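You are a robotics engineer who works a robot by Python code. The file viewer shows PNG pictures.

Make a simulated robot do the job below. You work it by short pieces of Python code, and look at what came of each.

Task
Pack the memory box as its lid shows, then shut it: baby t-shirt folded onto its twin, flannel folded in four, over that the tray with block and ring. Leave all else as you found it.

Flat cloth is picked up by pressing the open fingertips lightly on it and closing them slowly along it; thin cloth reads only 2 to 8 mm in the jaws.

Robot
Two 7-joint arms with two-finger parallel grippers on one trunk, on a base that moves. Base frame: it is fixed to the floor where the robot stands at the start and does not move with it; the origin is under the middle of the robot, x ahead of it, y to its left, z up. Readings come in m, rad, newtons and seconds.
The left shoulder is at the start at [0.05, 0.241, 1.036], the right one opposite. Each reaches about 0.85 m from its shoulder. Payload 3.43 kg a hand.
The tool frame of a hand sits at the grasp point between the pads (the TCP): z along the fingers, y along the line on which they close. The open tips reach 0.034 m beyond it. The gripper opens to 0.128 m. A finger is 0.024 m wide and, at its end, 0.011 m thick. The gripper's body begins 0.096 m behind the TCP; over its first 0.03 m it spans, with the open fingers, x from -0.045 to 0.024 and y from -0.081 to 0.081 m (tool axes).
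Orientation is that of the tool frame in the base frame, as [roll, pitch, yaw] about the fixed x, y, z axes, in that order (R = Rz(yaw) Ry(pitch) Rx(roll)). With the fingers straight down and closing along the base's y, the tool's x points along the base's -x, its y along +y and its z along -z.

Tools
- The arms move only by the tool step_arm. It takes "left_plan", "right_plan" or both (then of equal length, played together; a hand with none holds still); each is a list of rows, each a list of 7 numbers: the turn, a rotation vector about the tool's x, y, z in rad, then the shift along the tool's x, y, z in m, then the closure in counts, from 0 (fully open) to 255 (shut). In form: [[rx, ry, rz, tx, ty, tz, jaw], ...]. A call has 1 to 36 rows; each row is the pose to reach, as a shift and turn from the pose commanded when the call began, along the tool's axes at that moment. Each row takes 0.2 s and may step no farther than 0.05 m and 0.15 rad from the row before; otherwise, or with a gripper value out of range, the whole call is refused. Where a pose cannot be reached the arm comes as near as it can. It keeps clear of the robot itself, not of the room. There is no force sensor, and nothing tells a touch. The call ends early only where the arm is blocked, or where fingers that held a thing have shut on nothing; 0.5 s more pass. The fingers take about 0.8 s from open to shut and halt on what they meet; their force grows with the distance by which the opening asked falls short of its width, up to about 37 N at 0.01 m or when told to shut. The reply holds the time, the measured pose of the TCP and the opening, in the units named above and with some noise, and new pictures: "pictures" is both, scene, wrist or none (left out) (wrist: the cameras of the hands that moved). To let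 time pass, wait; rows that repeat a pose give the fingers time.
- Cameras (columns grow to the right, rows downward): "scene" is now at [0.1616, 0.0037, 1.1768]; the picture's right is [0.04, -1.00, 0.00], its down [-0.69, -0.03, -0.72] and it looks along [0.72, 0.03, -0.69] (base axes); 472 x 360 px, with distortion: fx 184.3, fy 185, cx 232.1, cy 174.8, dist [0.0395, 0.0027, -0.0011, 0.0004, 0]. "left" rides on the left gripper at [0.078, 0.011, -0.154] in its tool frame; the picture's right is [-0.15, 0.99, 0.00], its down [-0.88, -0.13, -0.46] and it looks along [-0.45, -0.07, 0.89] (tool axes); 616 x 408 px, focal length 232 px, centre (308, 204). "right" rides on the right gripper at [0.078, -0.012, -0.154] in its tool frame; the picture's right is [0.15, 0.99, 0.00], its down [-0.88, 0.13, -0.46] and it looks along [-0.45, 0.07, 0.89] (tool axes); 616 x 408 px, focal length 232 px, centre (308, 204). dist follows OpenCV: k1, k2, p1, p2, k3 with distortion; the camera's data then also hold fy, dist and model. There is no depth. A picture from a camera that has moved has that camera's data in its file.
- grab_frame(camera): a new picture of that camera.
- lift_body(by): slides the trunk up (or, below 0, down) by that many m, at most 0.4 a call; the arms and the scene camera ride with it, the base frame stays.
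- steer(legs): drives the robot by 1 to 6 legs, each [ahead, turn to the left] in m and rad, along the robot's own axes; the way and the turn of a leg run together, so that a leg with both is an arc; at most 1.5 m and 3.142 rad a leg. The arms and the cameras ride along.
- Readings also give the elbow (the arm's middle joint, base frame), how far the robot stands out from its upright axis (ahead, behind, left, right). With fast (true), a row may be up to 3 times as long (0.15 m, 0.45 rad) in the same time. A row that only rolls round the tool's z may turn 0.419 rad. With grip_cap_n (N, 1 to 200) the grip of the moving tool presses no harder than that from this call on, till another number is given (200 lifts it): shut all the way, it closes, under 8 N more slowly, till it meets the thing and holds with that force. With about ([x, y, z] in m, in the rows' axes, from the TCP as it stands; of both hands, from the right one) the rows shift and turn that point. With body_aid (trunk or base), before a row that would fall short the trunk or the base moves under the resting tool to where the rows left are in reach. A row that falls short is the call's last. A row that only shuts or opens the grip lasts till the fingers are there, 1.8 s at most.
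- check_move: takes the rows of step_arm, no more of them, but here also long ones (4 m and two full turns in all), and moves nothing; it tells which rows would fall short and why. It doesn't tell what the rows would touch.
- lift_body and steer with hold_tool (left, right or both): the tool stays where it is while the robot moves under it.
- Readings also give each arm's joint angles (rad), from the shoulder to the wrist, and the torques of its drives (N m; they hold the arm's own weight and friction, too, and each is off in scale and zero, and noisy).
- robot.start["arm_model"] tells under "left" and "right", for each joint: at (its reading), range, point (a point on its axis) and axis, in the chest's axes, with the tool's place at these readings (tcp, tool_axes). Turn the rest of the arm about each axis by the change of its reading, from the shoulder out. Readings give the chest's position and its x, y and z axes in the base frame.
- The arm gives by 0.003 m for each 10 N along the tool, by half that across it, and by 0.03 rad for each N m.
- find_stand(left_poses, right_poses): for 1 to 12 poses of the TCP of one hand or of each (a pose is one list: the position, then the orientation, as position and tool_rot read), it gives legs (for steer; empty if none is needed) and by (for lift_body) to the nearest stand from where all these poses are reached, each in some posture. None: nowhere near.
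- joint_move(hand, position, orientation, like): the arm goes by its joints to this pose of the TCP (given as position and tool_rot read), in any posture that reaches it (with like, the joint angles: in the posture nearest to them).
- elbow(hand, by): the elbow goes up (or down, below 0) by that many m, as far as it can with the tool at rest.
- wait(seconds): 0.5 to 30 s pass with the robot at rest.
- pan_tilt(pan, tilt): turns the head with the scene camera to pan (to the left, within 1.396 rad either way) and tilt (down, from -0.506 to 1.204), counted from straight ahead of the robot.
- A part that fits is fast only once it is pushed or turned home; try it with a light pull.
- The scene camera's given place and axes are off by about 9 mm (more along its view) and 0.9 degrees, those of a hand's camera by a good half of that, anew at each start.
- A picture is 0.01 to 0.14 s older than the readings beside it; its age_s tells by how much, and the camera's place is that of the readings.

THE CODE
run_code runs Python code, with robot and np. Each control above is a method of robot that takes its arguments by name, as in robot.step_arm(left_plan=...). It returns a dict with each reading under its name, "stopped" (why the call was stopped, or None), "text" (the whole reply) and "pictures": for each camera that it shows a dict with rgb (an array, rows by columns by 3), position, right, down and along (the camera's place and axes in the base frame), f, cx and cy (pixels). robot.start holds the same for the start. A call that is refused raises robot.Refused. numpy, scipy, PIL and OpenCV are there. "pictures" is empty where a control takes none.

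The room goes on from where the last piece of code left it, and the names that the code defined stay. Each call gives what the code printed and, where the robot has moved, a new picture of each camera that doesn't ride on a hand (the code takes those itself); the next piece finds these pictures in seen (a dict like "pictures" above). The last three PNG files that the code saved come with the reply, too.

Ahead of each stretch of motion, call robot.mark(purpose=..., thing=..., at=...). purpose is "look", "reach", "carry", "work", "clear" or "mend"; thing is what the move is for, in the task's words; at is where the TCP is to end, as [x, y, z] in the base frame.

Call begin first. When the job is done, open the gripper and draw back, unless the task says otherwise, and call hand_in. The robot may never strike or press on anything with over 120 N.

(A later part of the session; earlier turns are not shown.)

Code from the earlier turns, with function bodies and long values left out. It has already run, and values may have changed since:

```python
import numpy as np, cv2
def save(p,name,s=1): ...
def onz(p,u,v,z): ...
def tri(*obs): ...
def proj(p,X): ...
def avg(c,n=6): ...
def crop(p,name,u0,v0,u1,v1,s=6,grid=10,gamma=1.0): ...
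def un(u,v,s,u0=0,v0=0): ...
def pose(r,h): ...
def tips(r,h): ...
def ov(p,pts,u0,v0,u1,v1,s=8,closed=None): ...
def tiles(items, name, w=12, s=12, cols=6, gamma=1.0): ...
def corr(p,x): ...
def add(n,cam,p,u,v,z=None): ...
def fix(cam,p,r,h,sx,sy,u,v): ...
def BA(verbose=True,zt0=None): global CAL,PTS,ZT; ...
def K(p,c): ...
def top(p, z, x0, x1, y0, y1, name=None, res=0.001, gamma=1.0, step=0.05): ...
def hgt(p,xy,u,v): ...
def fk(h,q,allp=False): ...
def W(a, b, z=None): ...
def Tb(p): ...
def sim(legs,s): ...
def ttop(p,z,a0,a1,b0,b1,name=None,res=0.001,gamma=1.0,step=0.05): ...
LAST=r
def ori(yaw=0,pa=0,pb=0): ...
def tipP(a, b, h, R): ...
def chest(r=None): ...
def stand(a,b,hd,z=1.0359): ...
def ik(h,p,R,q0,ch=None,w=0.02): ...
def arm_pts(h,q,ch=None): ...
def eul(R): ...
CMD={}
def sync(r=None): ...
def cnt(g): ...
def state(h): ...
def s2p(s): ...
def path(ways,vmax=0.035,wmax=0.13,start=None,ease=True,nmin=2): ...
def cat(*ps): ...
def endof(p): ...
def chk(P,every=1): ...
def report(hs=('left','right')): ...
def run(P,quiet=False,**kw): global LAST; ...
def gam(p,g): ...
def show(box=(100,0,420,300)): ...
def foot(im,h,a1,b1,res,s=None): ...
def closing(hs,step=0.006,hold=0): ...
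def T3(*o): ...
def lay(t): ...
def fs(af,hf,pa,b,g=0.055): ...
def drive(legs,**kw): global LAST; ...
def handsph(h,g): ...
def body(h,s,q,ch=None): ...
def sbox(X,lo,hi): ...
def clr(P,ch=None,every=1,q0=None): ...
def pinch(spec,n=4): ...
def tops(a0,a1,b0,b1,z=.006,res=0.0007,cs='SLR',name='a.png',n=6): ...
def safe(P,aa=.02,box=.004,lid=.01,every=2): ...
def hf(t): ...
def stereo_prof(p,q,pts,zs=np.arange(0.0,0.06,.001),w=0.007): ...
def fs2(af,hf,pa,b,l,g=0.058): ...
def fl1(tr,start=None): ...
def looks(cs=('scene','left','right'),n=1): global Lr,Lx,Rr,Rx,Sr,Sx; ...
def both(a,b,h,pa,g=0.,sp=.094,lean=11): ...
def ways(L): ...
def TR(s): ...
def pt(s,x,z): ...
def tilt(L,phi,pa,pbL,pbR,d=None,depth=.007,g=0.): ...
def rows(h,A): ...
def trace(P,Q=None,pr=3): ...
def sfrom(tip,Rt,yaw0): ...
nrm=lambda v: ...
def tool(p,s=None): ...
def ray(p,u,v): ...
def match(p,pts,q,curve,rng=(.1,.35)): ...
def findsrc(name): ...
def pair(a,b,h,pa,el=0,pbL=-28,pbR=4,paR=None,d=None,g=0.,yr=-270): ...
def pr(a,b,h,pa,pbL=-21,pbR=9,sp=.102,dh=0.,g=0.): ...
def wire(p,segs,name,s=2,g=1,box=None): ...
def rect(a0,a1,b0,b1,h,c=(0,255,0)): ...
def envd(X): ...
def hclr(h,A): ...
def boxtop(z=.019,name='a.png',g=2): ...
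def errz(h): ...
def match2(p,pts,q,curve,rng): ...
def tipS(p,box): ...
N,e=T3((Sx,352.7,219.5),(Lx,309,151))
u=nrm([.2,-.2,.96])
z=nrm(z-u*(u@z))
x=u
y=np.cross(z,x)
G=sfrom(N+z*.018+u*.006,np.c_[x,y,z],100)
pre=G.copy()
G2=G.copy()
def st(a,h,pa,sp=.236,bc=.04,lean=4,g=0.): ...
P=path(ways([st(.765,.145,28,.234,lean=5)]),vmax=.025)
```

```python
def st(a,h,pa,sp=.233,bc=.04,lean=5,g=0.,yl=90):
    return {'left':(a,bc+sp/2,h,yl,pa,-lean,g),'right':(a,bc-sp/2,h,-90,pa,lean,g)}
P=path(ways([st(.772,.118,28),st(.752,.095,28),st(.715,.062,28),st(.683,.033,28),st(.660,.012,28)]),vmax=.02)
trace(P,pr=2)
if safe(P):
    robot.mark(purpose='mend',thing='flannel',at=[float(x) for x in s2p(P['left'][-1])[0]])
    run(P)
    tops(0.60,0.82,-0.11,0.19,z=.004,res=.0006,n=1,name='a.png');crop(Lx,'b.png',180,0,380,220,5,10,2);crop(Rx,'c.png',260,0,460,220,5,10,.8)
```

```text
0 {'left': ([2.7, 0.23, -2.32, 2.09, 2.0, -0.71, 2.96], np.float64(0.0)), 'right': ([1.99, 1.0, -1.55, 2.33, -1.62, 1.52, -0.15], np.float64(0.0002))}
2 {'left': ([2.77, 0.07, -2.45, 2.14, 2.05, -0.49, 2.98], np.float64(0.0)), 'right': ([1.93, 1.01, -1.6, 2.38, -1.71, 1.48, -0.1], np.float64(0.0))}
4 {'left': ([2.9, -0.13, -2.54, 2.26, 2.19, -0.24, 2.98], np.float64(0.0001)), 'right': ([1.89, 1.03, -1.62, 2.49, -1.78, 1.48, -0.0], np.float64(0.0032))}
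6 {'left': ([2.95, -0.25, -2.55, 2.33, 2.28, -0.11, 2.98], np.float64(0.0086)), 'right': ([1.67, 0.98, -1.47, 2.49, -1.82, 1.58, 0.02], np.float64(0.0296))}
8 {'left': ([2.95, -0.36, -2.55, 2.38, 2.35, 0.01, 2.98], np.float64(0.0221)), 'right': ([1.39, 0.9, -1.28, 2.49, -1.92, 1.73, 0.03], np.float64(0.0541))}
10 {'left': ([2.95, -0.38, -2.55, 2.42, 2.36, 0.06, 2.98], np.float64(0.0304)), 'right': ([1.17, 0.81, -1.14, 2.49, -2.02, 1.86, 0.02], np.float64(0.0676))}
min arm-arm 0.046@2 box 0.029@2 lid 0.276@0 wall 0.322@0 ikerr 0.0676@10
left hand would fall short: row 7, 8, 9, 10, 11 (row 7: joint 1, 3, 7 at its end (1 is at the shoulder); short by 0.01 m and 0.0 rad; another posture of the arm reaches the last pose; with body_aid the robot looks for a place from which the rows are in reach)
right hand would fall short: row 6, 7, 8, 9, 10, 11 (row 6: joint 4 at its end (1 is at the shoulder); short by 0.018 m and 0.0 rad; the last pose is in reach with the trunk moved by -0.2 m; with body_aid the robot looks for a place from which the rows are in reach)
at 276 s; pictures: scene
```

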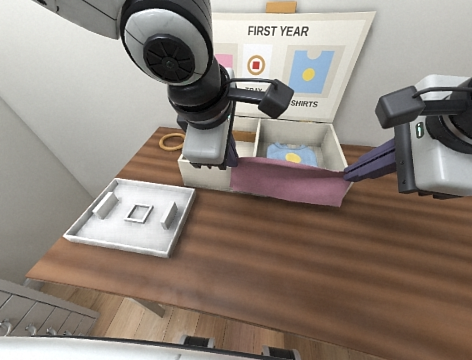

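```python
for pe,bc,yl in((18,.10,84),(14,.10,84),(10,.10,86)):
    P=path(ways([st(.774,.128,27,bc=bc-.015,yl=88),st(.772,.113,26,bc=bc,yl=86),st(.752,.093,24,bc=bc,yl=yl),st(.716,.061,(24+pe)/2,bc=bc,yl=yl),st(.686,.033,pe+1,bc=bc,yl=yl),st(.664,.012,pe,bc=bc,yl=yl)]),vmax=.02)
    print(pe,trace(P,pr=0));ok=safe(P)
    if ok: break
```

```text
18 {'left': array([ 2.6597,  0.2397, -2.5456,  2.406 ,  1.829 , -0.4676,  2.982 ]), 'right': array([ 1.6968,  0.72  , -1.637 ,  2.4933, -1.8058,  1.5183,  0.3001])}
min arm-arm 0.047@2 box 0.026@4 lid 0.270@2 wall 0.317@2 ikerr 0.0199@12
left hand would fall short: row 11, 12, 13 (row 11: joint 3, 7 at its end (1 is at the shoulder); short by 0.011 m and 0.0 rad; another posture of the arm reaches the last pose; with body_aid the robot looks for a place from which the rows are in reach)
right hand would fall short: row 12, 13 (row 12: joint 4 at its end (1 is at the shoulder); short by 0.006 m and 0.0 rad; the last pose is in reach with the trunk moved by -0.05 m; with body_aid the robot looks for a place from which the rows are in reach)
14 {'left': array([ 2.6187,  0.2512, -2.5456,  2.3939,  1.8266, -0.4794,  2.982 ]), 'right': array([ 1.7784,  0.7545, -1.7043,  2.4854, -1.731 ,  1.4319,  0.2611])}
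min arm-arm 0.047@2 box 0.026@4 lid 0.270@2 wall 0.317@2 ikerr 0.0033@12
every row is in reach
at 276 s; pictures: scene
```

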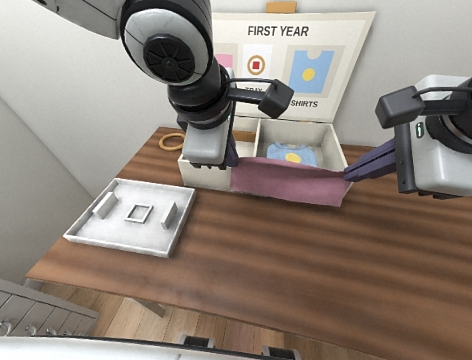

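```python
robot.mark(purpose='mend',thing='flannel',at=[float(x) for x in W(.665,.2,ZT+.045)])
drive([[-.05,0]],hold_tool='both');report()
for pe,bc,yl in((28,.09,86),(24,.09,84),(20,.09,84),(16,.09,84)):
    P=path(ways([st(.772,.128,28,bc=bc-.012,yl=88),st(.771,.113,28,bc=bc,yl=86),st(.751,.093,28,bc=bc,yl=yl),st(.715,.061,(28+pe)/2,bc=bc,yl=yl),st(.684,.033,pe,bc=bc,yl=yl),st(.660,.012,pe,bc=bc,yl=yl)]),vmax=.02)
    print(pe,trace(P,pr=0));ok=safe(cat(P,{h:P[h][-1:]+[-.02,0,.015,0,-4,0,.02] for h in P}))
    if ok: break
```

```text
None base [0.2767 0.0746 1.0369] hd 0.081 t 277.7
left tip [0.7654 0.1567 0.1449] err [0. 0. 0.] rot 0.0 gap 0.0025 q [2.597, 0.241, -2.316, 1.929, 2.009, -0.761, 2.822] tq [9.73, 2.37, 2.22, -4.75] elb [0.4698 0.3924 1.29  ]
right tip [ 0.765  -0.0762  0.1444] err [0. 0. 0.] rot 0.0 gap 0.0025 q [1.977, 0.939, -1.585, 2.161, -1.644, 1.484, -0.257] tq [10.0, -2.07, 5.31, -3.31] elb [ 0.5491 -0.3836  1.115 ]
28 {'left': array([ 2.6119,  0.2691, -2.5456,  2.2997,  1.7445, -0.4945,  2.982 ]), 'right': array([ 1.6568,  0.7405, -1.6861,  2.4933, -2.0516,  1.5435,  0.2919])}
min arm-arm 0.047@2 box 0.030@4 lid 0.272@2 wall 0.319@2 ikerr 0.0526@12
right hand would fall short: row 12, 13, 14 (row 12: joint 4 at its end (1 is at the shoulder); short by 0.006 m and 0.0 rad; the last pose is in reach with the trunk moved by -0.1 m; with body_aid the robot looks for a place from which the rows are in reach)
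24 {'left': array([ 2.5888,  0.251 , -2.5456,  2.2959,  1.7374, -0.4912,  2.982 ]), 'right': array([ 1.7643,  0.7723, -1.7637,  2.493 , -1.9639,  1.4447,  0.2767])}
min arm-arm 0.047@2 box 0.030@4 lid 0.272@2 wall 0.319@2 ikerr 0.0329@12
every row is in reach
at 279 s; pictures: scene
```

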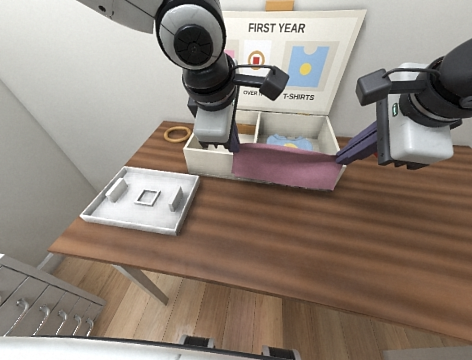

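```python
pe,bc,yl=20,.09,84
P=path(ways([st(.772,.128,28,bc=bc-.012,yl=88),st(.771,.113,28,bc=bc,yl=86),st(.751,.093,27,bc=bc,yl=yl),st(.715,.061,24,bc=bc,yl=yl),st(.684,.033,21,bc=bc,yl=yl),st(.661,.012,pe,bc=bc,yl=yl)]),vmax=.02)
if safe(P):
    run(P)
    tops(0.60,0.82,-0.06,0.24,z=.004,res=.0006,n=1,name='a.png');crop(Lx,'b.png',180,0,380,220,5,10,2);crop(Rx,'c.png',260,0,460,220,5,10,.8)
```

```text
min arm-arm 0.047@2 box 0.030@4 lid 0.272@2 wall 0.319@2 ikerr 0.0153@12
every row is in reach
t 282.1 rows 13 wall 10.8 chest z 1.0361 []
left tip [0.6613 0.2066 0.0121] err [0.0001 0.0001 0.0001] rot 0.007 gap 0.0025 q [1.585, 0.719, -1.559, 2.335, 1.241, -1.482, 3.011] tq [9.49, 0.27, 4.89, -0.12] elb [0.5357 0.5282 1.04  ]
right tip [ 0.6606 -0.026   0.0124] err [-0.0004  0.0005  0.0004] rot 0.001 gap 0.0025 q [1.765, 0.784, -1.733, 2.435, -1.864, 1.426, 0.197] tq [10.25, -0.19, 4.54, -1.59] elb [ 0.5924 -0.3467  1.078 ]
at 282 s; pictures: scene, a.png, b.png, c.png
```

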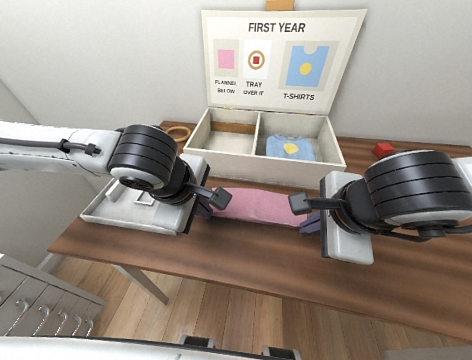

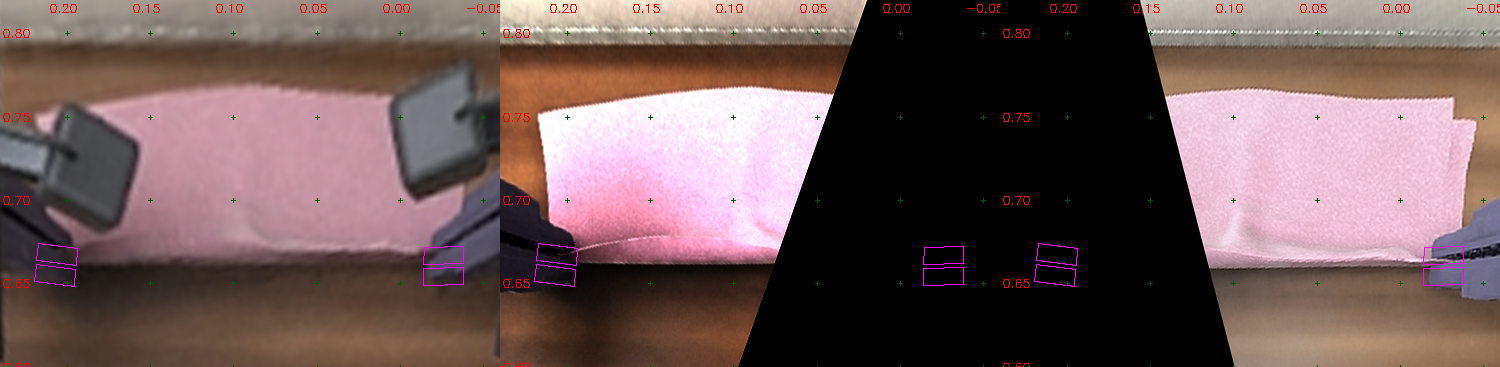

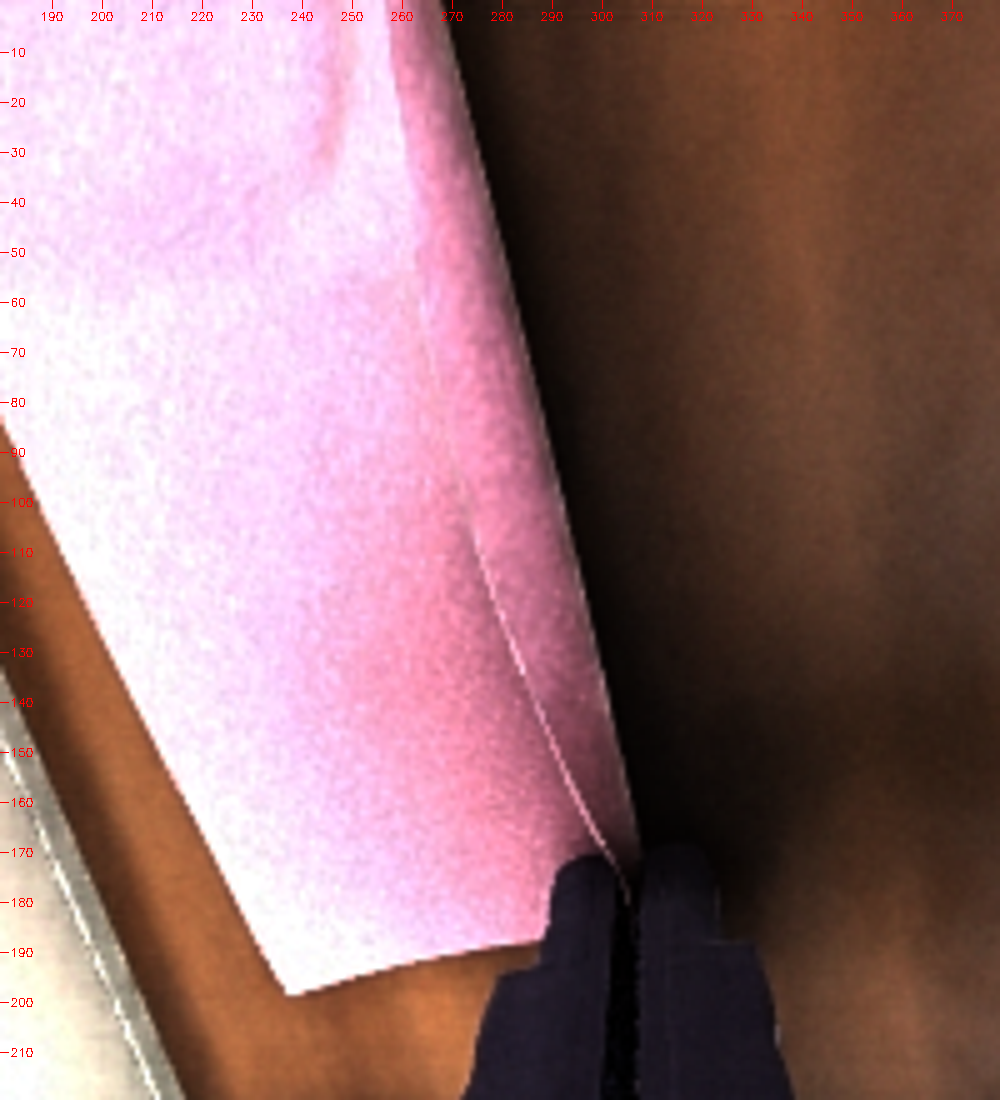

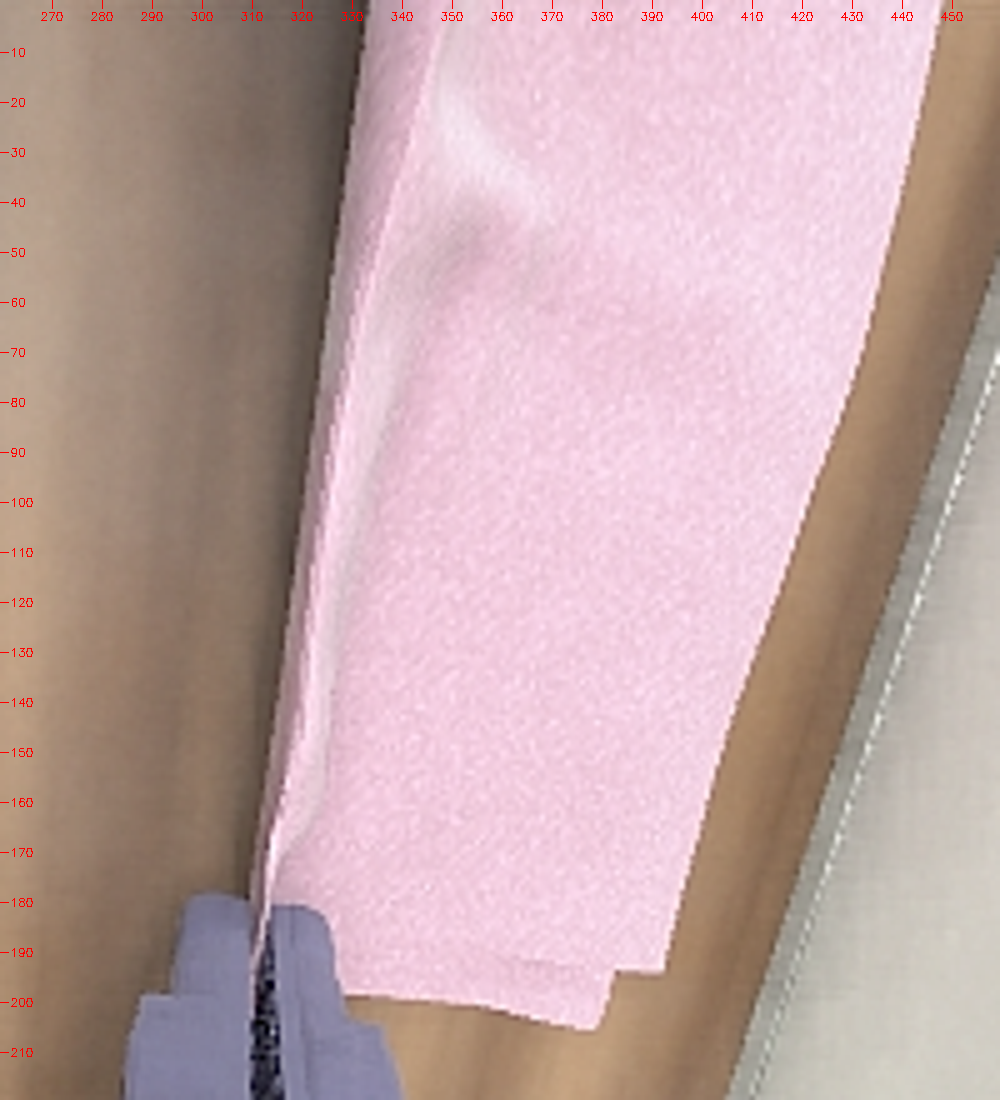

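```python
report()
for n in ['path','ways','pinch','run','safe','looks','show','tops','s2p','crop','cat','endof','errz','clr','hclr','trace']:
    try:
        print(findsrc(n))
    except Exception as e: print(n,e)
```

```text
left tip [0.6613 0.2066 0.0121] err [0.0001 0.0001 0.0001] rot 0.007 gap 0.0025 q [1.585, 0.719, -1.559, 2.335, 1.241, -1.482, 3.011] tq [9.49, 0.27, 4.89, -0.12] elb [0.5357 0.5282 1.04  ]
right tip [ 0.6606 -0.026   0.0124] err [-0.0004  0.0005  0.0004] rot 0.001 gap 0.0025 q [1.765, 0.784, -1.733, 2.435, -1.864, 1.426, 0.197] tq [10.25, -0.19, 4.54, -1.59] elb [ 0.5924 -0.3467  1.078 ]
[(14, 'def path(ways,vmax=0.035,wmax=0.13,start=None,ease=True,nmin=2):\n    """ways: {hand:[(a,b,h,yaw,pa,pb[,gap]),..]} equal length; smooth spline, returns {hand: array n x 7}"""\n    KN={}\n    for h,w in ways.items():\n        g=0.128*(1-JAW[h]/255) if start is None else start[h][6]\n        k=[np.r_[state(h),g] if start is None else np.array(start[h])]\n        for x in w:\n            x=list(x)\n            k.append(np.array(x+[k[-1][6]] if len(x)==6 else x,float))\n        KN[h]=np.array(k)\n    def cost(A):\n        d=np.diff(A,axis=0);Ps=np.array([s2p(s)[0] for s in A])\n        return np.maximum.reduce([np.linalg.norm(np.diff(Ps,axis=0),axis=1)/vmax,np.linalg.norm(d[:,:3],axis=1)/vmax,np.radians(np.linalg.norm(d[:,3:6],axis=1))/wmax,np.abs(d[:,6])/0.025])\n    c=np.maximum(np.max([cost(k) for k in KN.values()],0),1e-3);t=np.r_[0,np.cumsum(c)]\n    F={h:PchipInterpolator(t,k,axis=0) for h,k in KN.items()}\n    tt=np.linspace(0,t[-1],150);c=np.maximum(np.max([cost(f(tt)) for f in F.values()],0),1e-6);s=np.r_[0,np.cumsum(c)]\n    n=max(nmin,int(np.ceil(s[-1]+(1.6 if ease else 0))))\n    v=np.ones(n)\n    if ease and n>=4: v[0]=v[-1]=.4;v[1]=v[-2]=.8\n    u=np.cumsum(v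)/v.sum()*s[-1]\n    return {h:f(np.interp(u,s,tt)) for h,f in F.items()}')]
[(69, "def ways(L): return {h:[x[h] for x in L] for h in('left','right')}")]
[(28, 'def pinch(spec,n=4):\n    """spec: hand -> (state6, gap, (da,db) drift of the centre while closing)"""\n    P={}\n    for h,(s,g,d) in spec.items():\n        A=[]\n        for x in list(np.linspace(g,0.013,n+1)[1:])+[0.0,0.0,0.0]:\n            k=(g-max(x,0.004))/(g-0.004);t=np.array(s,float);t[:2]+=np.array(d)*k\n            A.append(np.r_[t,x])\n        P[h]=np.array(A[:-2])\n    return P')]
[(14, "def run(P,quiet=False,**kw):\n    global LAST\n    n=len(next(iter(P.values())));k=int(np.ceil(n/36));m=int(np.ceil(n/k))\n    for i in range(0,n,m):\n        t0=time.time()\n        LAST=robot.step_arm(**{h+'_plan':rows(h,A[i:i+m]) for h,A in P.items()},**kw)\n        for h,A in P.items():\n            s=A[i:i+m][-1];CMD[h]=s2p(s);JAW[h]=cnt(s[6]);YAW[h]=s[3]\n        if LAST['stopped']:\n            print('STOPPED',LAST['stopped'],LAST['text']);report(P);return False\n    if not quiet:\n        extra=[l for l in LAST['text'].split('\\n') if l.split(':')[0] not in LAST]\n        print('t',LAST['time_s'],'rows',n,'wall',round(time.time()-t0,1),'chest z',LAST['chest position'][2],extra);report(P)\n    return True")]
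[(35, "def safe(P,aa=.02,box=.004,lid=.01,every=2):\n    o=clr(P,every=every)\n    ok=o[:,1].min()>aa and o[:,2].min()>box and o[:,3].min()>lid and o[:,4].min()>.01\n    if not ok: print('NOT SAFE',o)\n    return ok and chk(P,1 if len(next(iter(P.values())))<=36 else 3).startswith('every')")]
[(15, "def looks(cs=('scene','left','right'),n=4):\n    global Sx,Lx,Rx,Sr,Lr,Rr\n    if 'scene' in cs: Sr=avg('scene',n);Sx=K(Sr,'S')\n    if 'left' in cs: Lr=avg('left',2);Lx=K(Lr,'L')\n    if 'right' in cs: Rr=avg('right',2);Rx=K(Rr,'R')"), (64, "def looks(cs=('scene','left','right'),n=1):\n    global Sx,Lx,Rx,Sr,Lr,Rr\n    if 'scene' in cs: Sr=avg('scene',n);Sx=K(Sr,'S')\n    if 'left' in cs: Lr=avg('left',1);Lx=K(Lr,'L')\n    if 'right' in cs: Rr=avg('right',1);Rx=K(Rr,'R')")]
[(15, "def show(box=(100,0,420,300)):\n    looks()\n    crop(Sx,'a.png',*box,4,0);save(gam(Lx,2),'b.png',2);save(Rx,'c.png',2)")]
[(30, "def tops(a0,a1,b0,b1,z=.006,res=0.0007,cs='SLR',name='a.png',n=6):\n    looks(n=n);I=[]\n    for c,p,g in(('S',Sx,1),('L',Lx,2),('R',Rx,1)):\n        if c in cs:\n            im=ttop(p,ZT+z,a0,a1,b0,b1,None,res,g)\n            for h in CMD: foot(im,h,a1,b1,res)\n            I.append(im)\n    Image.fromarray(np.hstack(I)).save(name)")]
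[(14, 'def s2p(s):\n    R=ori(*s[3:6]);return tipP(s[0],s[1],s[2],R),R')]
[(2, "def crop(p,name,u0,v0,u1,v1,s=6,grid=10,gamma=1.0):\n    rgb=p['rgb']\n    if gamma!=1: rgb=(255*(rgb/255.)**gamma).astype(np.uint8)\n    im=np.array(Image.fromarray(rgb[v0:v1,u0:u1]).resize(((u1-u0)*s,(v1-v0)*s),Image.BICUBIC)).copy()\n    if grid:\n        for u in range((u0//grid+1)*grid,u1,grid):\n            x=int((u-u0+.5)*s); cv2.line(im,(x,0),(x,8),(255,0,0),1); cv2.putText(im,str(u),(x-12,20),0,.38,(255,0,0),1)\n        for v in range((v0//grid+1)*grid,v1,grid):\n            y=int((v-v0+.5)*s); cv2.line(im,(0,y),(8,y),(255,0,0),1); cv2.putText(im,str(v),(10,y+4),0,.38,(255,0,0),1)\n    Image.fromarray(im).save(name)")]
[(14, 'def cat(*ps): return {h:np.vstack([p[h] for p in ps]) for h in ps[0]}')]
[(14, 'def endof(p): return {h:p[h][-1] for h in p}')]
[(104, 'def errz(h): return float((pose(LAST,h)[0]-CMD[h][0])[2])')]
[(26, "def clr(P,ch=None,every=1,q0=None):\n    Q=q0 or {h:np.array(LAST[h+'_joint angles']) for h in CMD};n=len(next(iter(P.values())));out=[]\n    for i in sorted(set(list(range(0,n,every))+[n-1])):\n        B={};E=0\n        for h in CMD:\n            s=P[h][i] if h in P else np.r_[state(h),LAST[h+'_finger_gap']]\n            B[h],Q[h],e=body(h,s,Q[h],ch);E=max(E,e)\n        L,R=B['left'],B['right'];d=(np.linalg.norm(L[:,None,:3]-R[None,:,:3],axis=2)-L[:,None,3]-R[None,:,3]).min()\n        out.append([i,d,*envd(np.vstack([L,R])),E])\n    o=np.array(out)\n    print('min arm-arm %.3f@%d box %.3f@%d lid %.3f@%d wall %.3f@%d ikerr %.4f@%d'%(*[x for k in(1,2,3,4) for x in(o[:,k].min(),o[o[:,k].argmin(),0])],o[:,5].max(),o[o[:,5].argmax(),0]));return o")]
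[(101, 'def hclr(h,A):\n    out=[]\n    for s in A:\n        p,R=s2p(s);S=handsph(h,s[6]);out.append(envd(np.c_[Tb(S[:,:3]@R.T+p),S[:,3]])[:2])\n    return np.array(out).T')]
[(81, "def trace(P,Q=None,pr=3):\n    Q=dict(Q or {h:np.array(LAST[h+'_joint angles']) for h in CMD})\n    for i in range(len(next(iter(P.values())))):\n        E={}\n        for h in P: _,Q[h],E[h]=body(h,P[h][i],Q[h])\n        if pr and i%pr==0: print(i,{h:(np.round(Q[h],2).tolist(),round(E[h],4)) for h in P})\n    return Q")]
at 282 s; pictures: none, as the robot has not moved
```

```python
show()
```

```text
at 282 s; pictures: a.png, b.png, c.png
```

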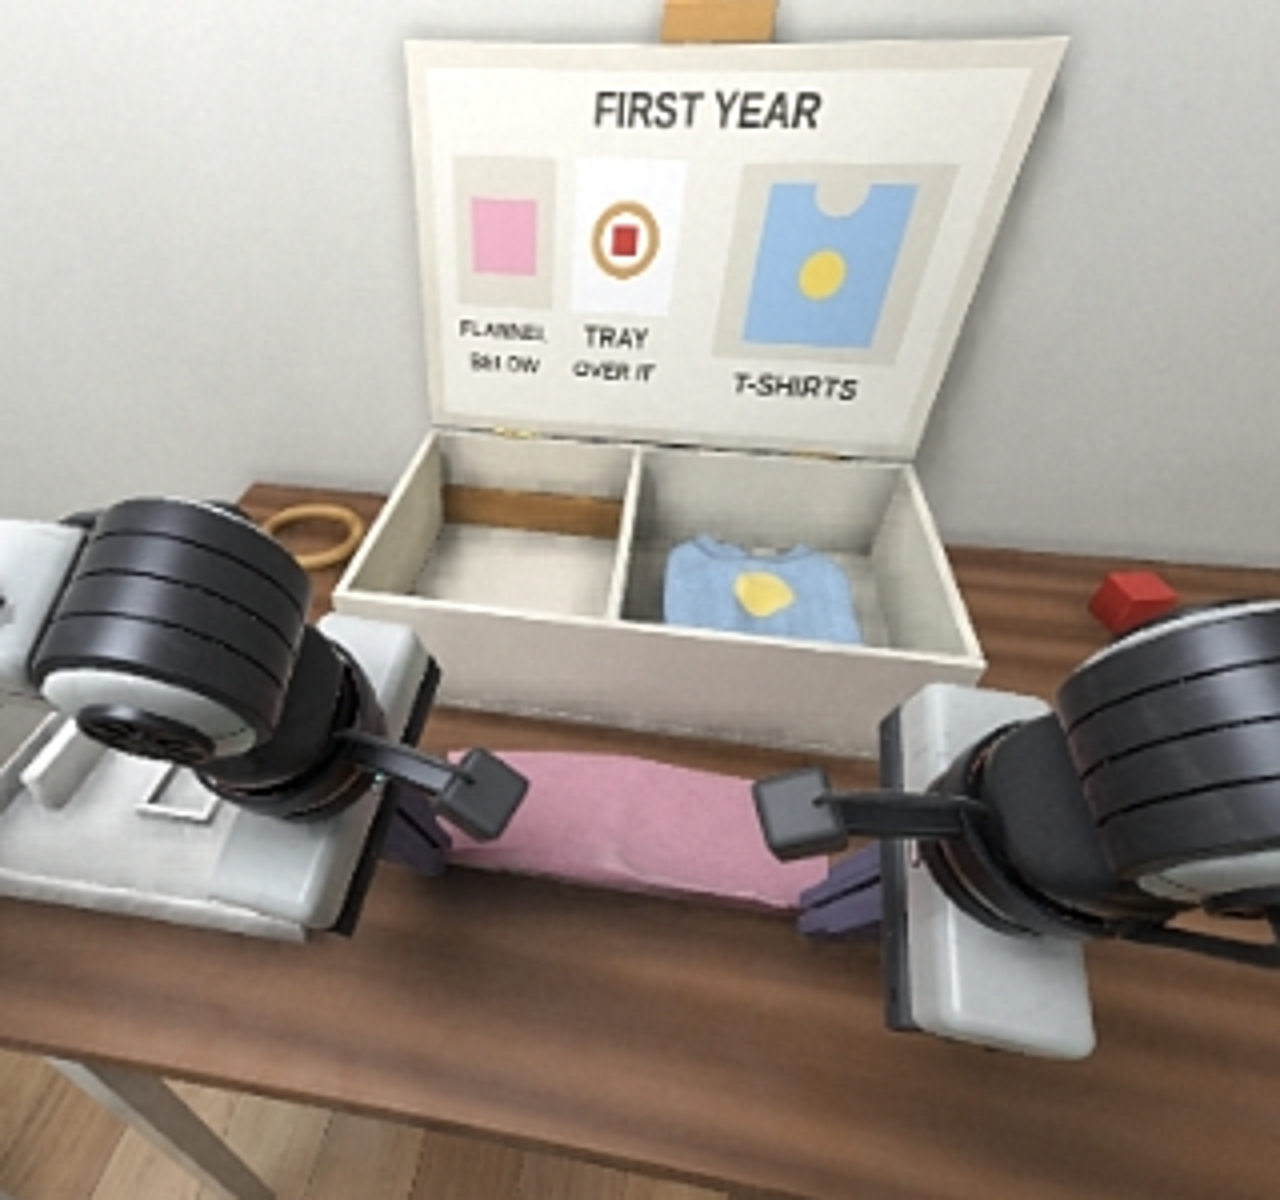

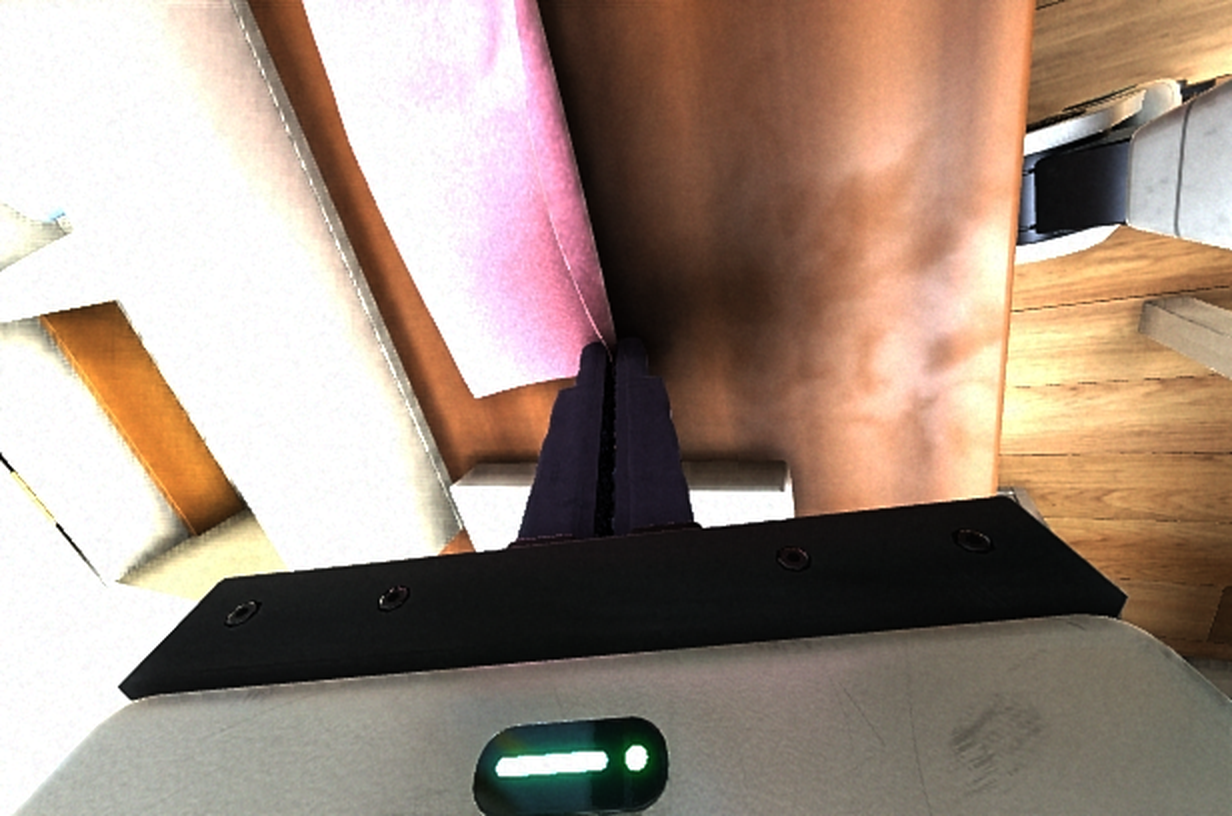

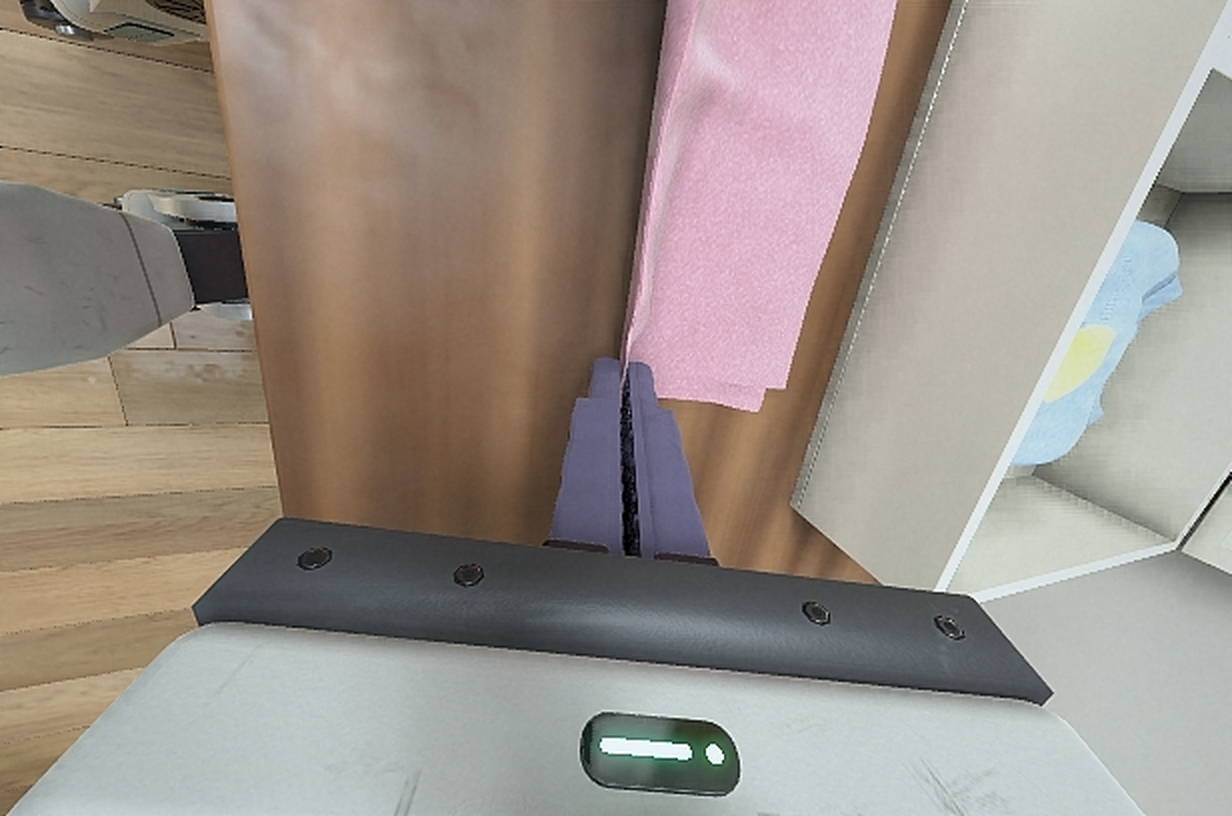

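```python
print(findsrc('findsrc'))
print(findsrc('body'));print(findsrc('envd'));print(findsrc('chk'));print(findsrc('drive'))
import linecache
ks=[k for k in linecache.cache if not k.startswith('/')]
print(ks[-5:],len(ks))
```

```text
[(88, "def findsrc(name):\n    out=[]\n    for i in range(1,200):\n        src=''.join(linecache.getlines('code%d'%i))\n        if not src: continue\n        try: t=ast.parse(src)\n        except Exception: continue\n        for n in t.body:\n            if isinstance(n,ast.FunctionDef) and n.name==name: out.append((i,ast.get_source_segment(src,n)))\n    return out")]
[(26, 'def body(h,s,q,ch=None):\n    p,R=s2p(s);q,e=ik(h,p,R,q,ch);S=handsph(h,s[6]);X=np.c_[Tb(S[:,:3]@R.T+p),S[:,3]]\n    J=arm_pts(h,q,ch)[0]\n    A=[np.r_[J[1]+(J[2]-J[1])*t,.046] for t in np.linspace(0,1,8)]+[np.r_[J[0]+(J[1]-J[0])*t,.055] for t in np.linspace(0.2,1,6)]\n    return np.vstack([X,A]),q,e')]
[(26, "def envd(X):\n    z0,z1=ZT,ZT+.096\n    d=[sbox(X,(.80,-.114,z0),(.806,.309,z1)),sbox(X,(1.044,-.114,z0),(1.05,.309,z1))]+[sbox(X,(.80,b,z0),(1.05,b+.006,z1)) for b in(-.114,.107,.303)]\n    t=np.radians(LID['ang']);u=np.array([-np.cos(t),np.sin(t)]);n=np.array([np.sin(t),np.cos(t)]);Y=X[:,[0,2]]-LID['hinge']\n    l=sbox(np.c_[Y@u,X[:,1],Y@n,X[:,3]],(0,-.114,0),(LID['len'],.309,.007))\n    return np.min(d),l.min(),(1.10-X[:,0]-X[:,3]).min()"), (101, "def envd(X):\n    z0,z1=ZT,ZT+BX['rim'];a0,a1,w=BX['a0'],BX['a1'],BX['w'];bl=BX['bs'][-1]+w;br=BX['bs'][0]\n    d=[sbox(X,(a0,br,z0),(a0+w,bl,z1)),sbox(X,(a1-w,br,z0),(a1,bl,z1))]+[sbox(X,(a0,b,z0),(a1,b+w,z1)) for b in BX['bs']]\n    t=np.radians(LID['ang']);u=np.array([-np.cos(t),np.sin(t)]);n=np.array([np.sin(t),np.cos(t)]);Y=X[:,[0,2]]-LID['hinge']\n    l=sbox(np.c_[Y@u,X[:,1],Y@n,X[:,3]],(0,-.114,0),(LID['len'],.309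,.007))\n    return np.min(d),l.min(),(1.10-X[:,0]-X[:,3]).min()")]
[(14, "def chk(P,every=1):\n    kw={}\n    for h,A in P.items():\n        idx=sorted(set(list(range(every-1,len(A),every))+[len(A)-1]));kw[h+'_plan']=rows(h,A[idx])\n    t=robot.check_move(**kw)['text'];print(t);return t")]
[(25, "def drive(legs,**kw):\n    global LAST\n    c0,A0=chest();r=robot.steer(legs=legs,**kw);LAST=r\n    print(r['stopped'],'base',Tb(r['chest position']),'hd',r['robot x, y, heading'][2]-TH,'t',r['time_s'])\n    sync()\n    for h in CMD: YAW[h]=state(h)[3]\n    return r")]
['code134', 'code135', 'code136', 'code137', 'code138'] 139
at 282 s; pictures: none, as the robot has not moved
```

```python
s0={h:np.r_[state(h),.018] for h in CMD}
P0={h:s0[h][None] for h in CMD}
P1=path({'left':[(.648,.2066,.0135,83,20,-5,.02),(.632,.2066,.02,81,18,-5,.02),(.618,.205,.04,72,14,-5,.025),(.63,.19,.075,45,11,-4,.04)],
         'right':[(.648,-.026,.0135,-90,18,5,.02),(.632,-.026,.02,-90,14,5,.02),(.618,-.028,.04,-96,9,5,.025),(.665,-.03,.08,-125,2,4,.04)]},start=s0,vmax=.018,wmax=.13)
P=cat(P0,P1)
P2=path({'left':[(.65,.125,.07,15,10,-1,.065),(.657,.087,.04,0,10,0,.075)],'right':[(.72,.02,.075,-162,-4,2,.065),(.725,.087,.04,-180,-6,0,.075)]},start=endof(P),vmax=.03)
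trace(cat(P,P2));print(len(P['left']),len(P2['left']));print(clr(cat(P,P2)))
print(safe(P))
```

```text
0 {'left': ([1.48, 0.71, -1.46, 2.33, 1.22, -1.55, 2.98], np.float64(0.0001)), 'right': ([1.76, 0.79, -1.73, 2.43, -1.86, 1.42, 0.19], np.float64(0.0))}
3 {'left': ([1.43, 0.71, -1.34, 2.4, 1.3, -1.66, 2.95], np.float64(0.0)), 'right': ([1.79, 0.79, -1.67, 2.43, -1.66, 1.44, 0.17], np.float64(0.0))}
6 {'left': ([1.52, 0.66, -1.27, 2.32, 1.51, -1.71, 2.62], np.float64(0.0)), 'right': ([1.85, 0.81, -1.59, 2.31, -1.4, 1.49, 0.29], np.float64(0.0))}
9 {'left': ([1.57, 0.6, -1.26, 2.24, 1.57, -1.74, 2.35], np.float64(0.0002)), 'right': ([1.88, 0.77, -1.6, 2.11, -1.31, 1.54, 0.44], np.float64(0.0))}
12 {'left': ([1.58, 0.53, -1.28, 2.18, 1.56, -1.75, 2.22], np.float64(0.0)), 'right': ([1.87, 0.73, -1.62, 1.99, -1.3, 1.55, 0.53], np.float64(0.0))}
15 {'left': ([1.6, 0.38, -1.32, 2.06, 1.54, -1.76, 1.96], np.float64(0.0)), 'right': ([1.86, 0.57, -1.66, 1.76, -1.25, 1.57, 0.81], np.float64(0.0))}
18 {'left': ([1.59, 0.24, -1.39, 1.95, 1.49, -1.74, 1.7], np.float64(0.0)), 'right': ([1.84, 0.35, -1.71, 1.56, -1.23, 1.54, 1.15], np.float64(0.0))}
11 10
min arm-arm 0.013@20 box 0.050@16 lid 0.211@20 wall 0.245@20 ikerr 0.0002@9
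[[ 0.      0.0491  0.118   0.3659  0.4093  0.0001]
 [ 1.      0.0493  0.1237  0.3701  0.4136  0.0001]
 [ 2.      0.0511  0.1357  0.3762  0.4194  0.0001]
 [ 3.      0.0546  0.1431  0.3804  0.4228  0.    ]
 [ 4.      0.0625  0.1499  0.3829  0.4236  0.    ]
 [ 5.      0.075   0.1505  0.3781  0.4173  0.    ]
 [ 6.      0.0924  0.1433  0.3694  0.4073  0.    ]
 [ 7.      0.0908  0.1316  0.3581  0.3948  0.    ]
 [ 8.      0.0887  0.1171  0.345   0.3808  0.    ]
 [ 9.      0.0912  0.1053  0.3346  0.3698  0.0002]
 [10.      0.0935  0.0993  0.3295  0.3645  0.0001]
 [11.      0.0945  0.0929  0.3237  0.3587  0.0001]
 [12.      0.08    0.0811  0.3131  0.345   0.    ]
 [13.      0.0542  0.0685  0.2936  0.3201  0.    ]
 [14.      0.0339  0.0588  0.2716  0.2984  0.    ]
 [15.      0.0145  0.0524  0.2532  0.2803  0.    ]
 [16.      0.014   0.0498  0.239   0.2665  0.    ]
 [17.      0.0193  0.0502  0.228   0.2566  0.    ]
 [18.      0.0152  0.051   0.2188  0.2494  0.    ]
 [19.      0.014   0.0521  0.2135  0.2459  0.    ]
 [20.      0.0132  0.0528  0.2114  0.2447  0.0001]]
min arm-arm 0.049@0 box 0.099@10 lid 0.329@10 wall 0.364@10 ikerr 0.0001@6
every row is in reach
True
at 282 s; pictures: scene
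```

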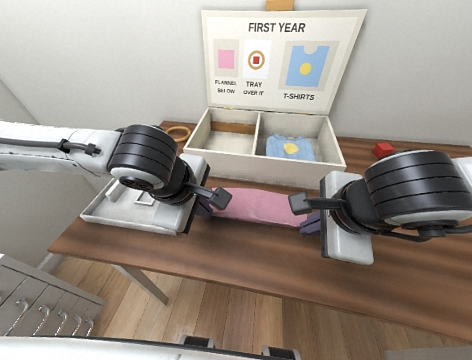

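```python
robot.mark(purpose='clear',thing='flannel',at=[float(x) for x in s2p(P['left'][-1])[0]])
run(P)
tops(0.59,0.81,-0.07,0.25,z=.004,res=.0006,n=2,name='a.png');crop(Sx,'b.png',170,150,340,260,7,10,.8);save(Rx,'c.png',2)
```

```text
t 285.0 rows 11 wall 4.7 chest z 1.0366 []
left tip [0.6301 0.1898 0.075 ] err [ 0.0001 -0.0002  0.    ] rot 0.004 gap 0.0396 q [1.651, 0.614, -1.347, 2.227, 1.6, -1.667, 2.32] tq [10.58, 0.3, 5.31, -0.66] elb [0.5554 0.5032 1.062 ]
right tip [ 0.6644 -0.0304  0.08  ] err [-0.0005 -0.0003  0.    ] rot 0.002 gap 0.0405 q [1.868, 0.763, -1.592, 2.091, -1.316, 1.552, 0.457] tq [11.63, -1.78, 5.63, -2.21] elb [ 0.5899 -0.342   1.106 ]
at 285 s; pictures: scene, a.png, b.png, c.png
```

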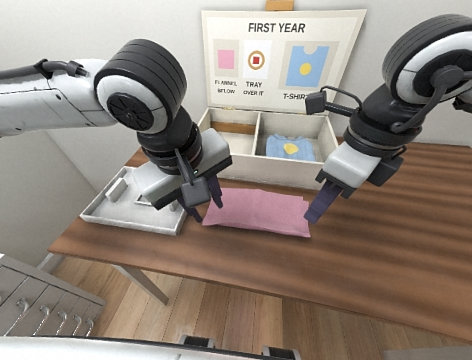

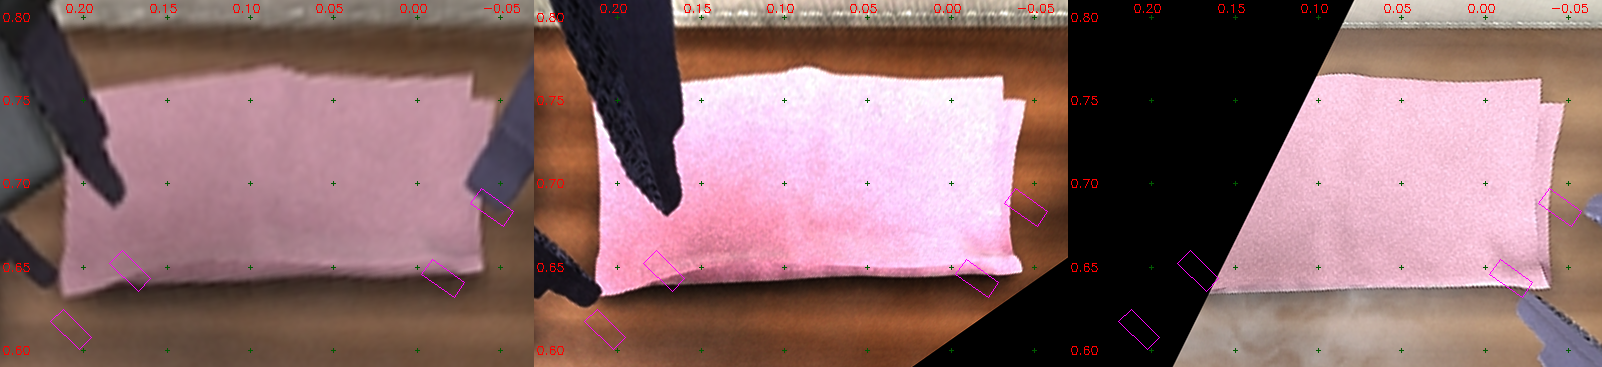

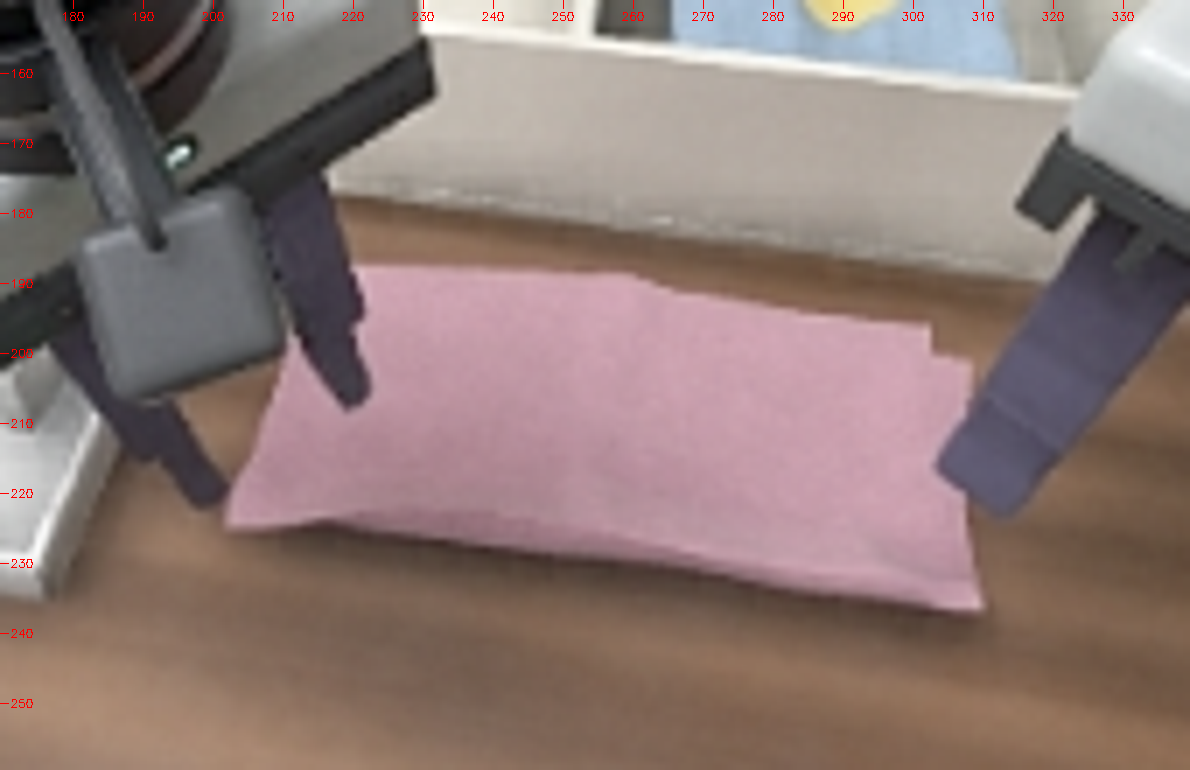

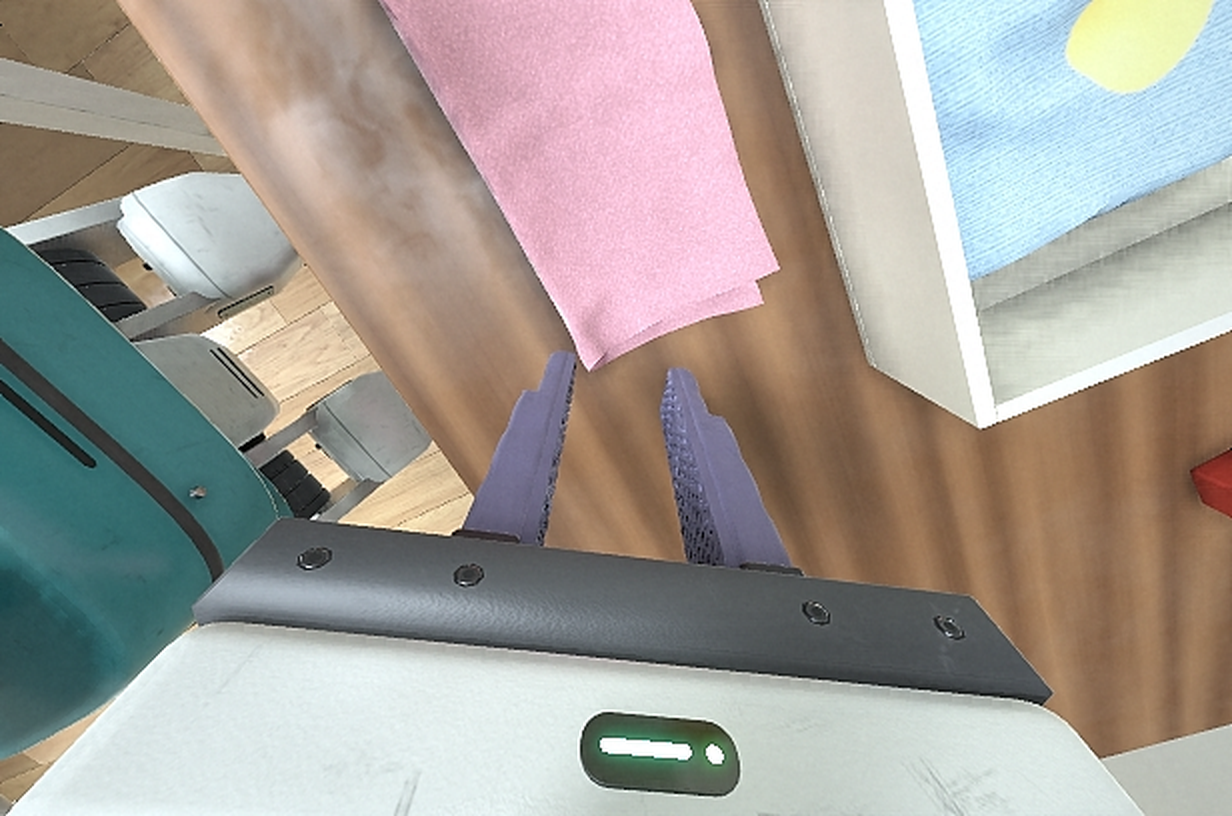

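```python
bc=.085
GL=(.657,bc,.005,0,11,0);GR=(.728,bc,.004,-180,-7,0)
P=path({'left':[(.652,.125,.068,14,11,-1,.06),(.668,bc,.036,0,11,0,.07),(.662,bc,.016,0,11,0,.07),GL+(.07,)],
        'right':[(.728,.025,.072,-164,-6,2,.06),(.738,bc,.036,-180,-7,0,.07),(.733,bc,.016,-180,-7,0,.07),GR+(.07,)]},vmax=.025)
if safe(P,aa=.012,every=1):
    robot.mark(purpose='reach',thing='flannel',at=[float(x) for x in s2p(GL)[0]])
    run(P)
    tops(0.59,0.81,-0.07,0.25,z=.004,res=.0006,n=1,name='a.png');crop(Lx,'b.png',150,40,470,260,4,10,2);crop(Rx,'c.png',150,40,470,260,4,10,.9)
```

```text
min arm-arm 0.021@9 box 0.039@9 lid 0.194@9 wall 0.229@9 ikerr 0.0002@11
every row is in reach
t 287.9 rows 12 wall 3.2 chest z 1.0368 []
left tip [0.6576 0.085  0.006 ] err [0.0004 0.     0.0009] rot 0.006 gap 0.0699 q [1.59, 0.195, -1.548, 1.934, 1.401, -1.604, 1.651] tq [10.1, 0.24, 5.31, 0.16] elb [0.6093 0.3853 1.043 ]
right tip [0.7279 0.0853 0.0053] err [-0.0002  0.0003  0.0014] rot 0.002 gap 0.0685 q [1.747, 0.246, -1.766, 1.456, -1.265, 1.478, 1.25] tq [14.04, -0.17, 4.97, -1.27] elb [ 0.6513 -0.1925  1.087 ]
at 288 s; pictures: scene, a.png, b.png, c.png
```

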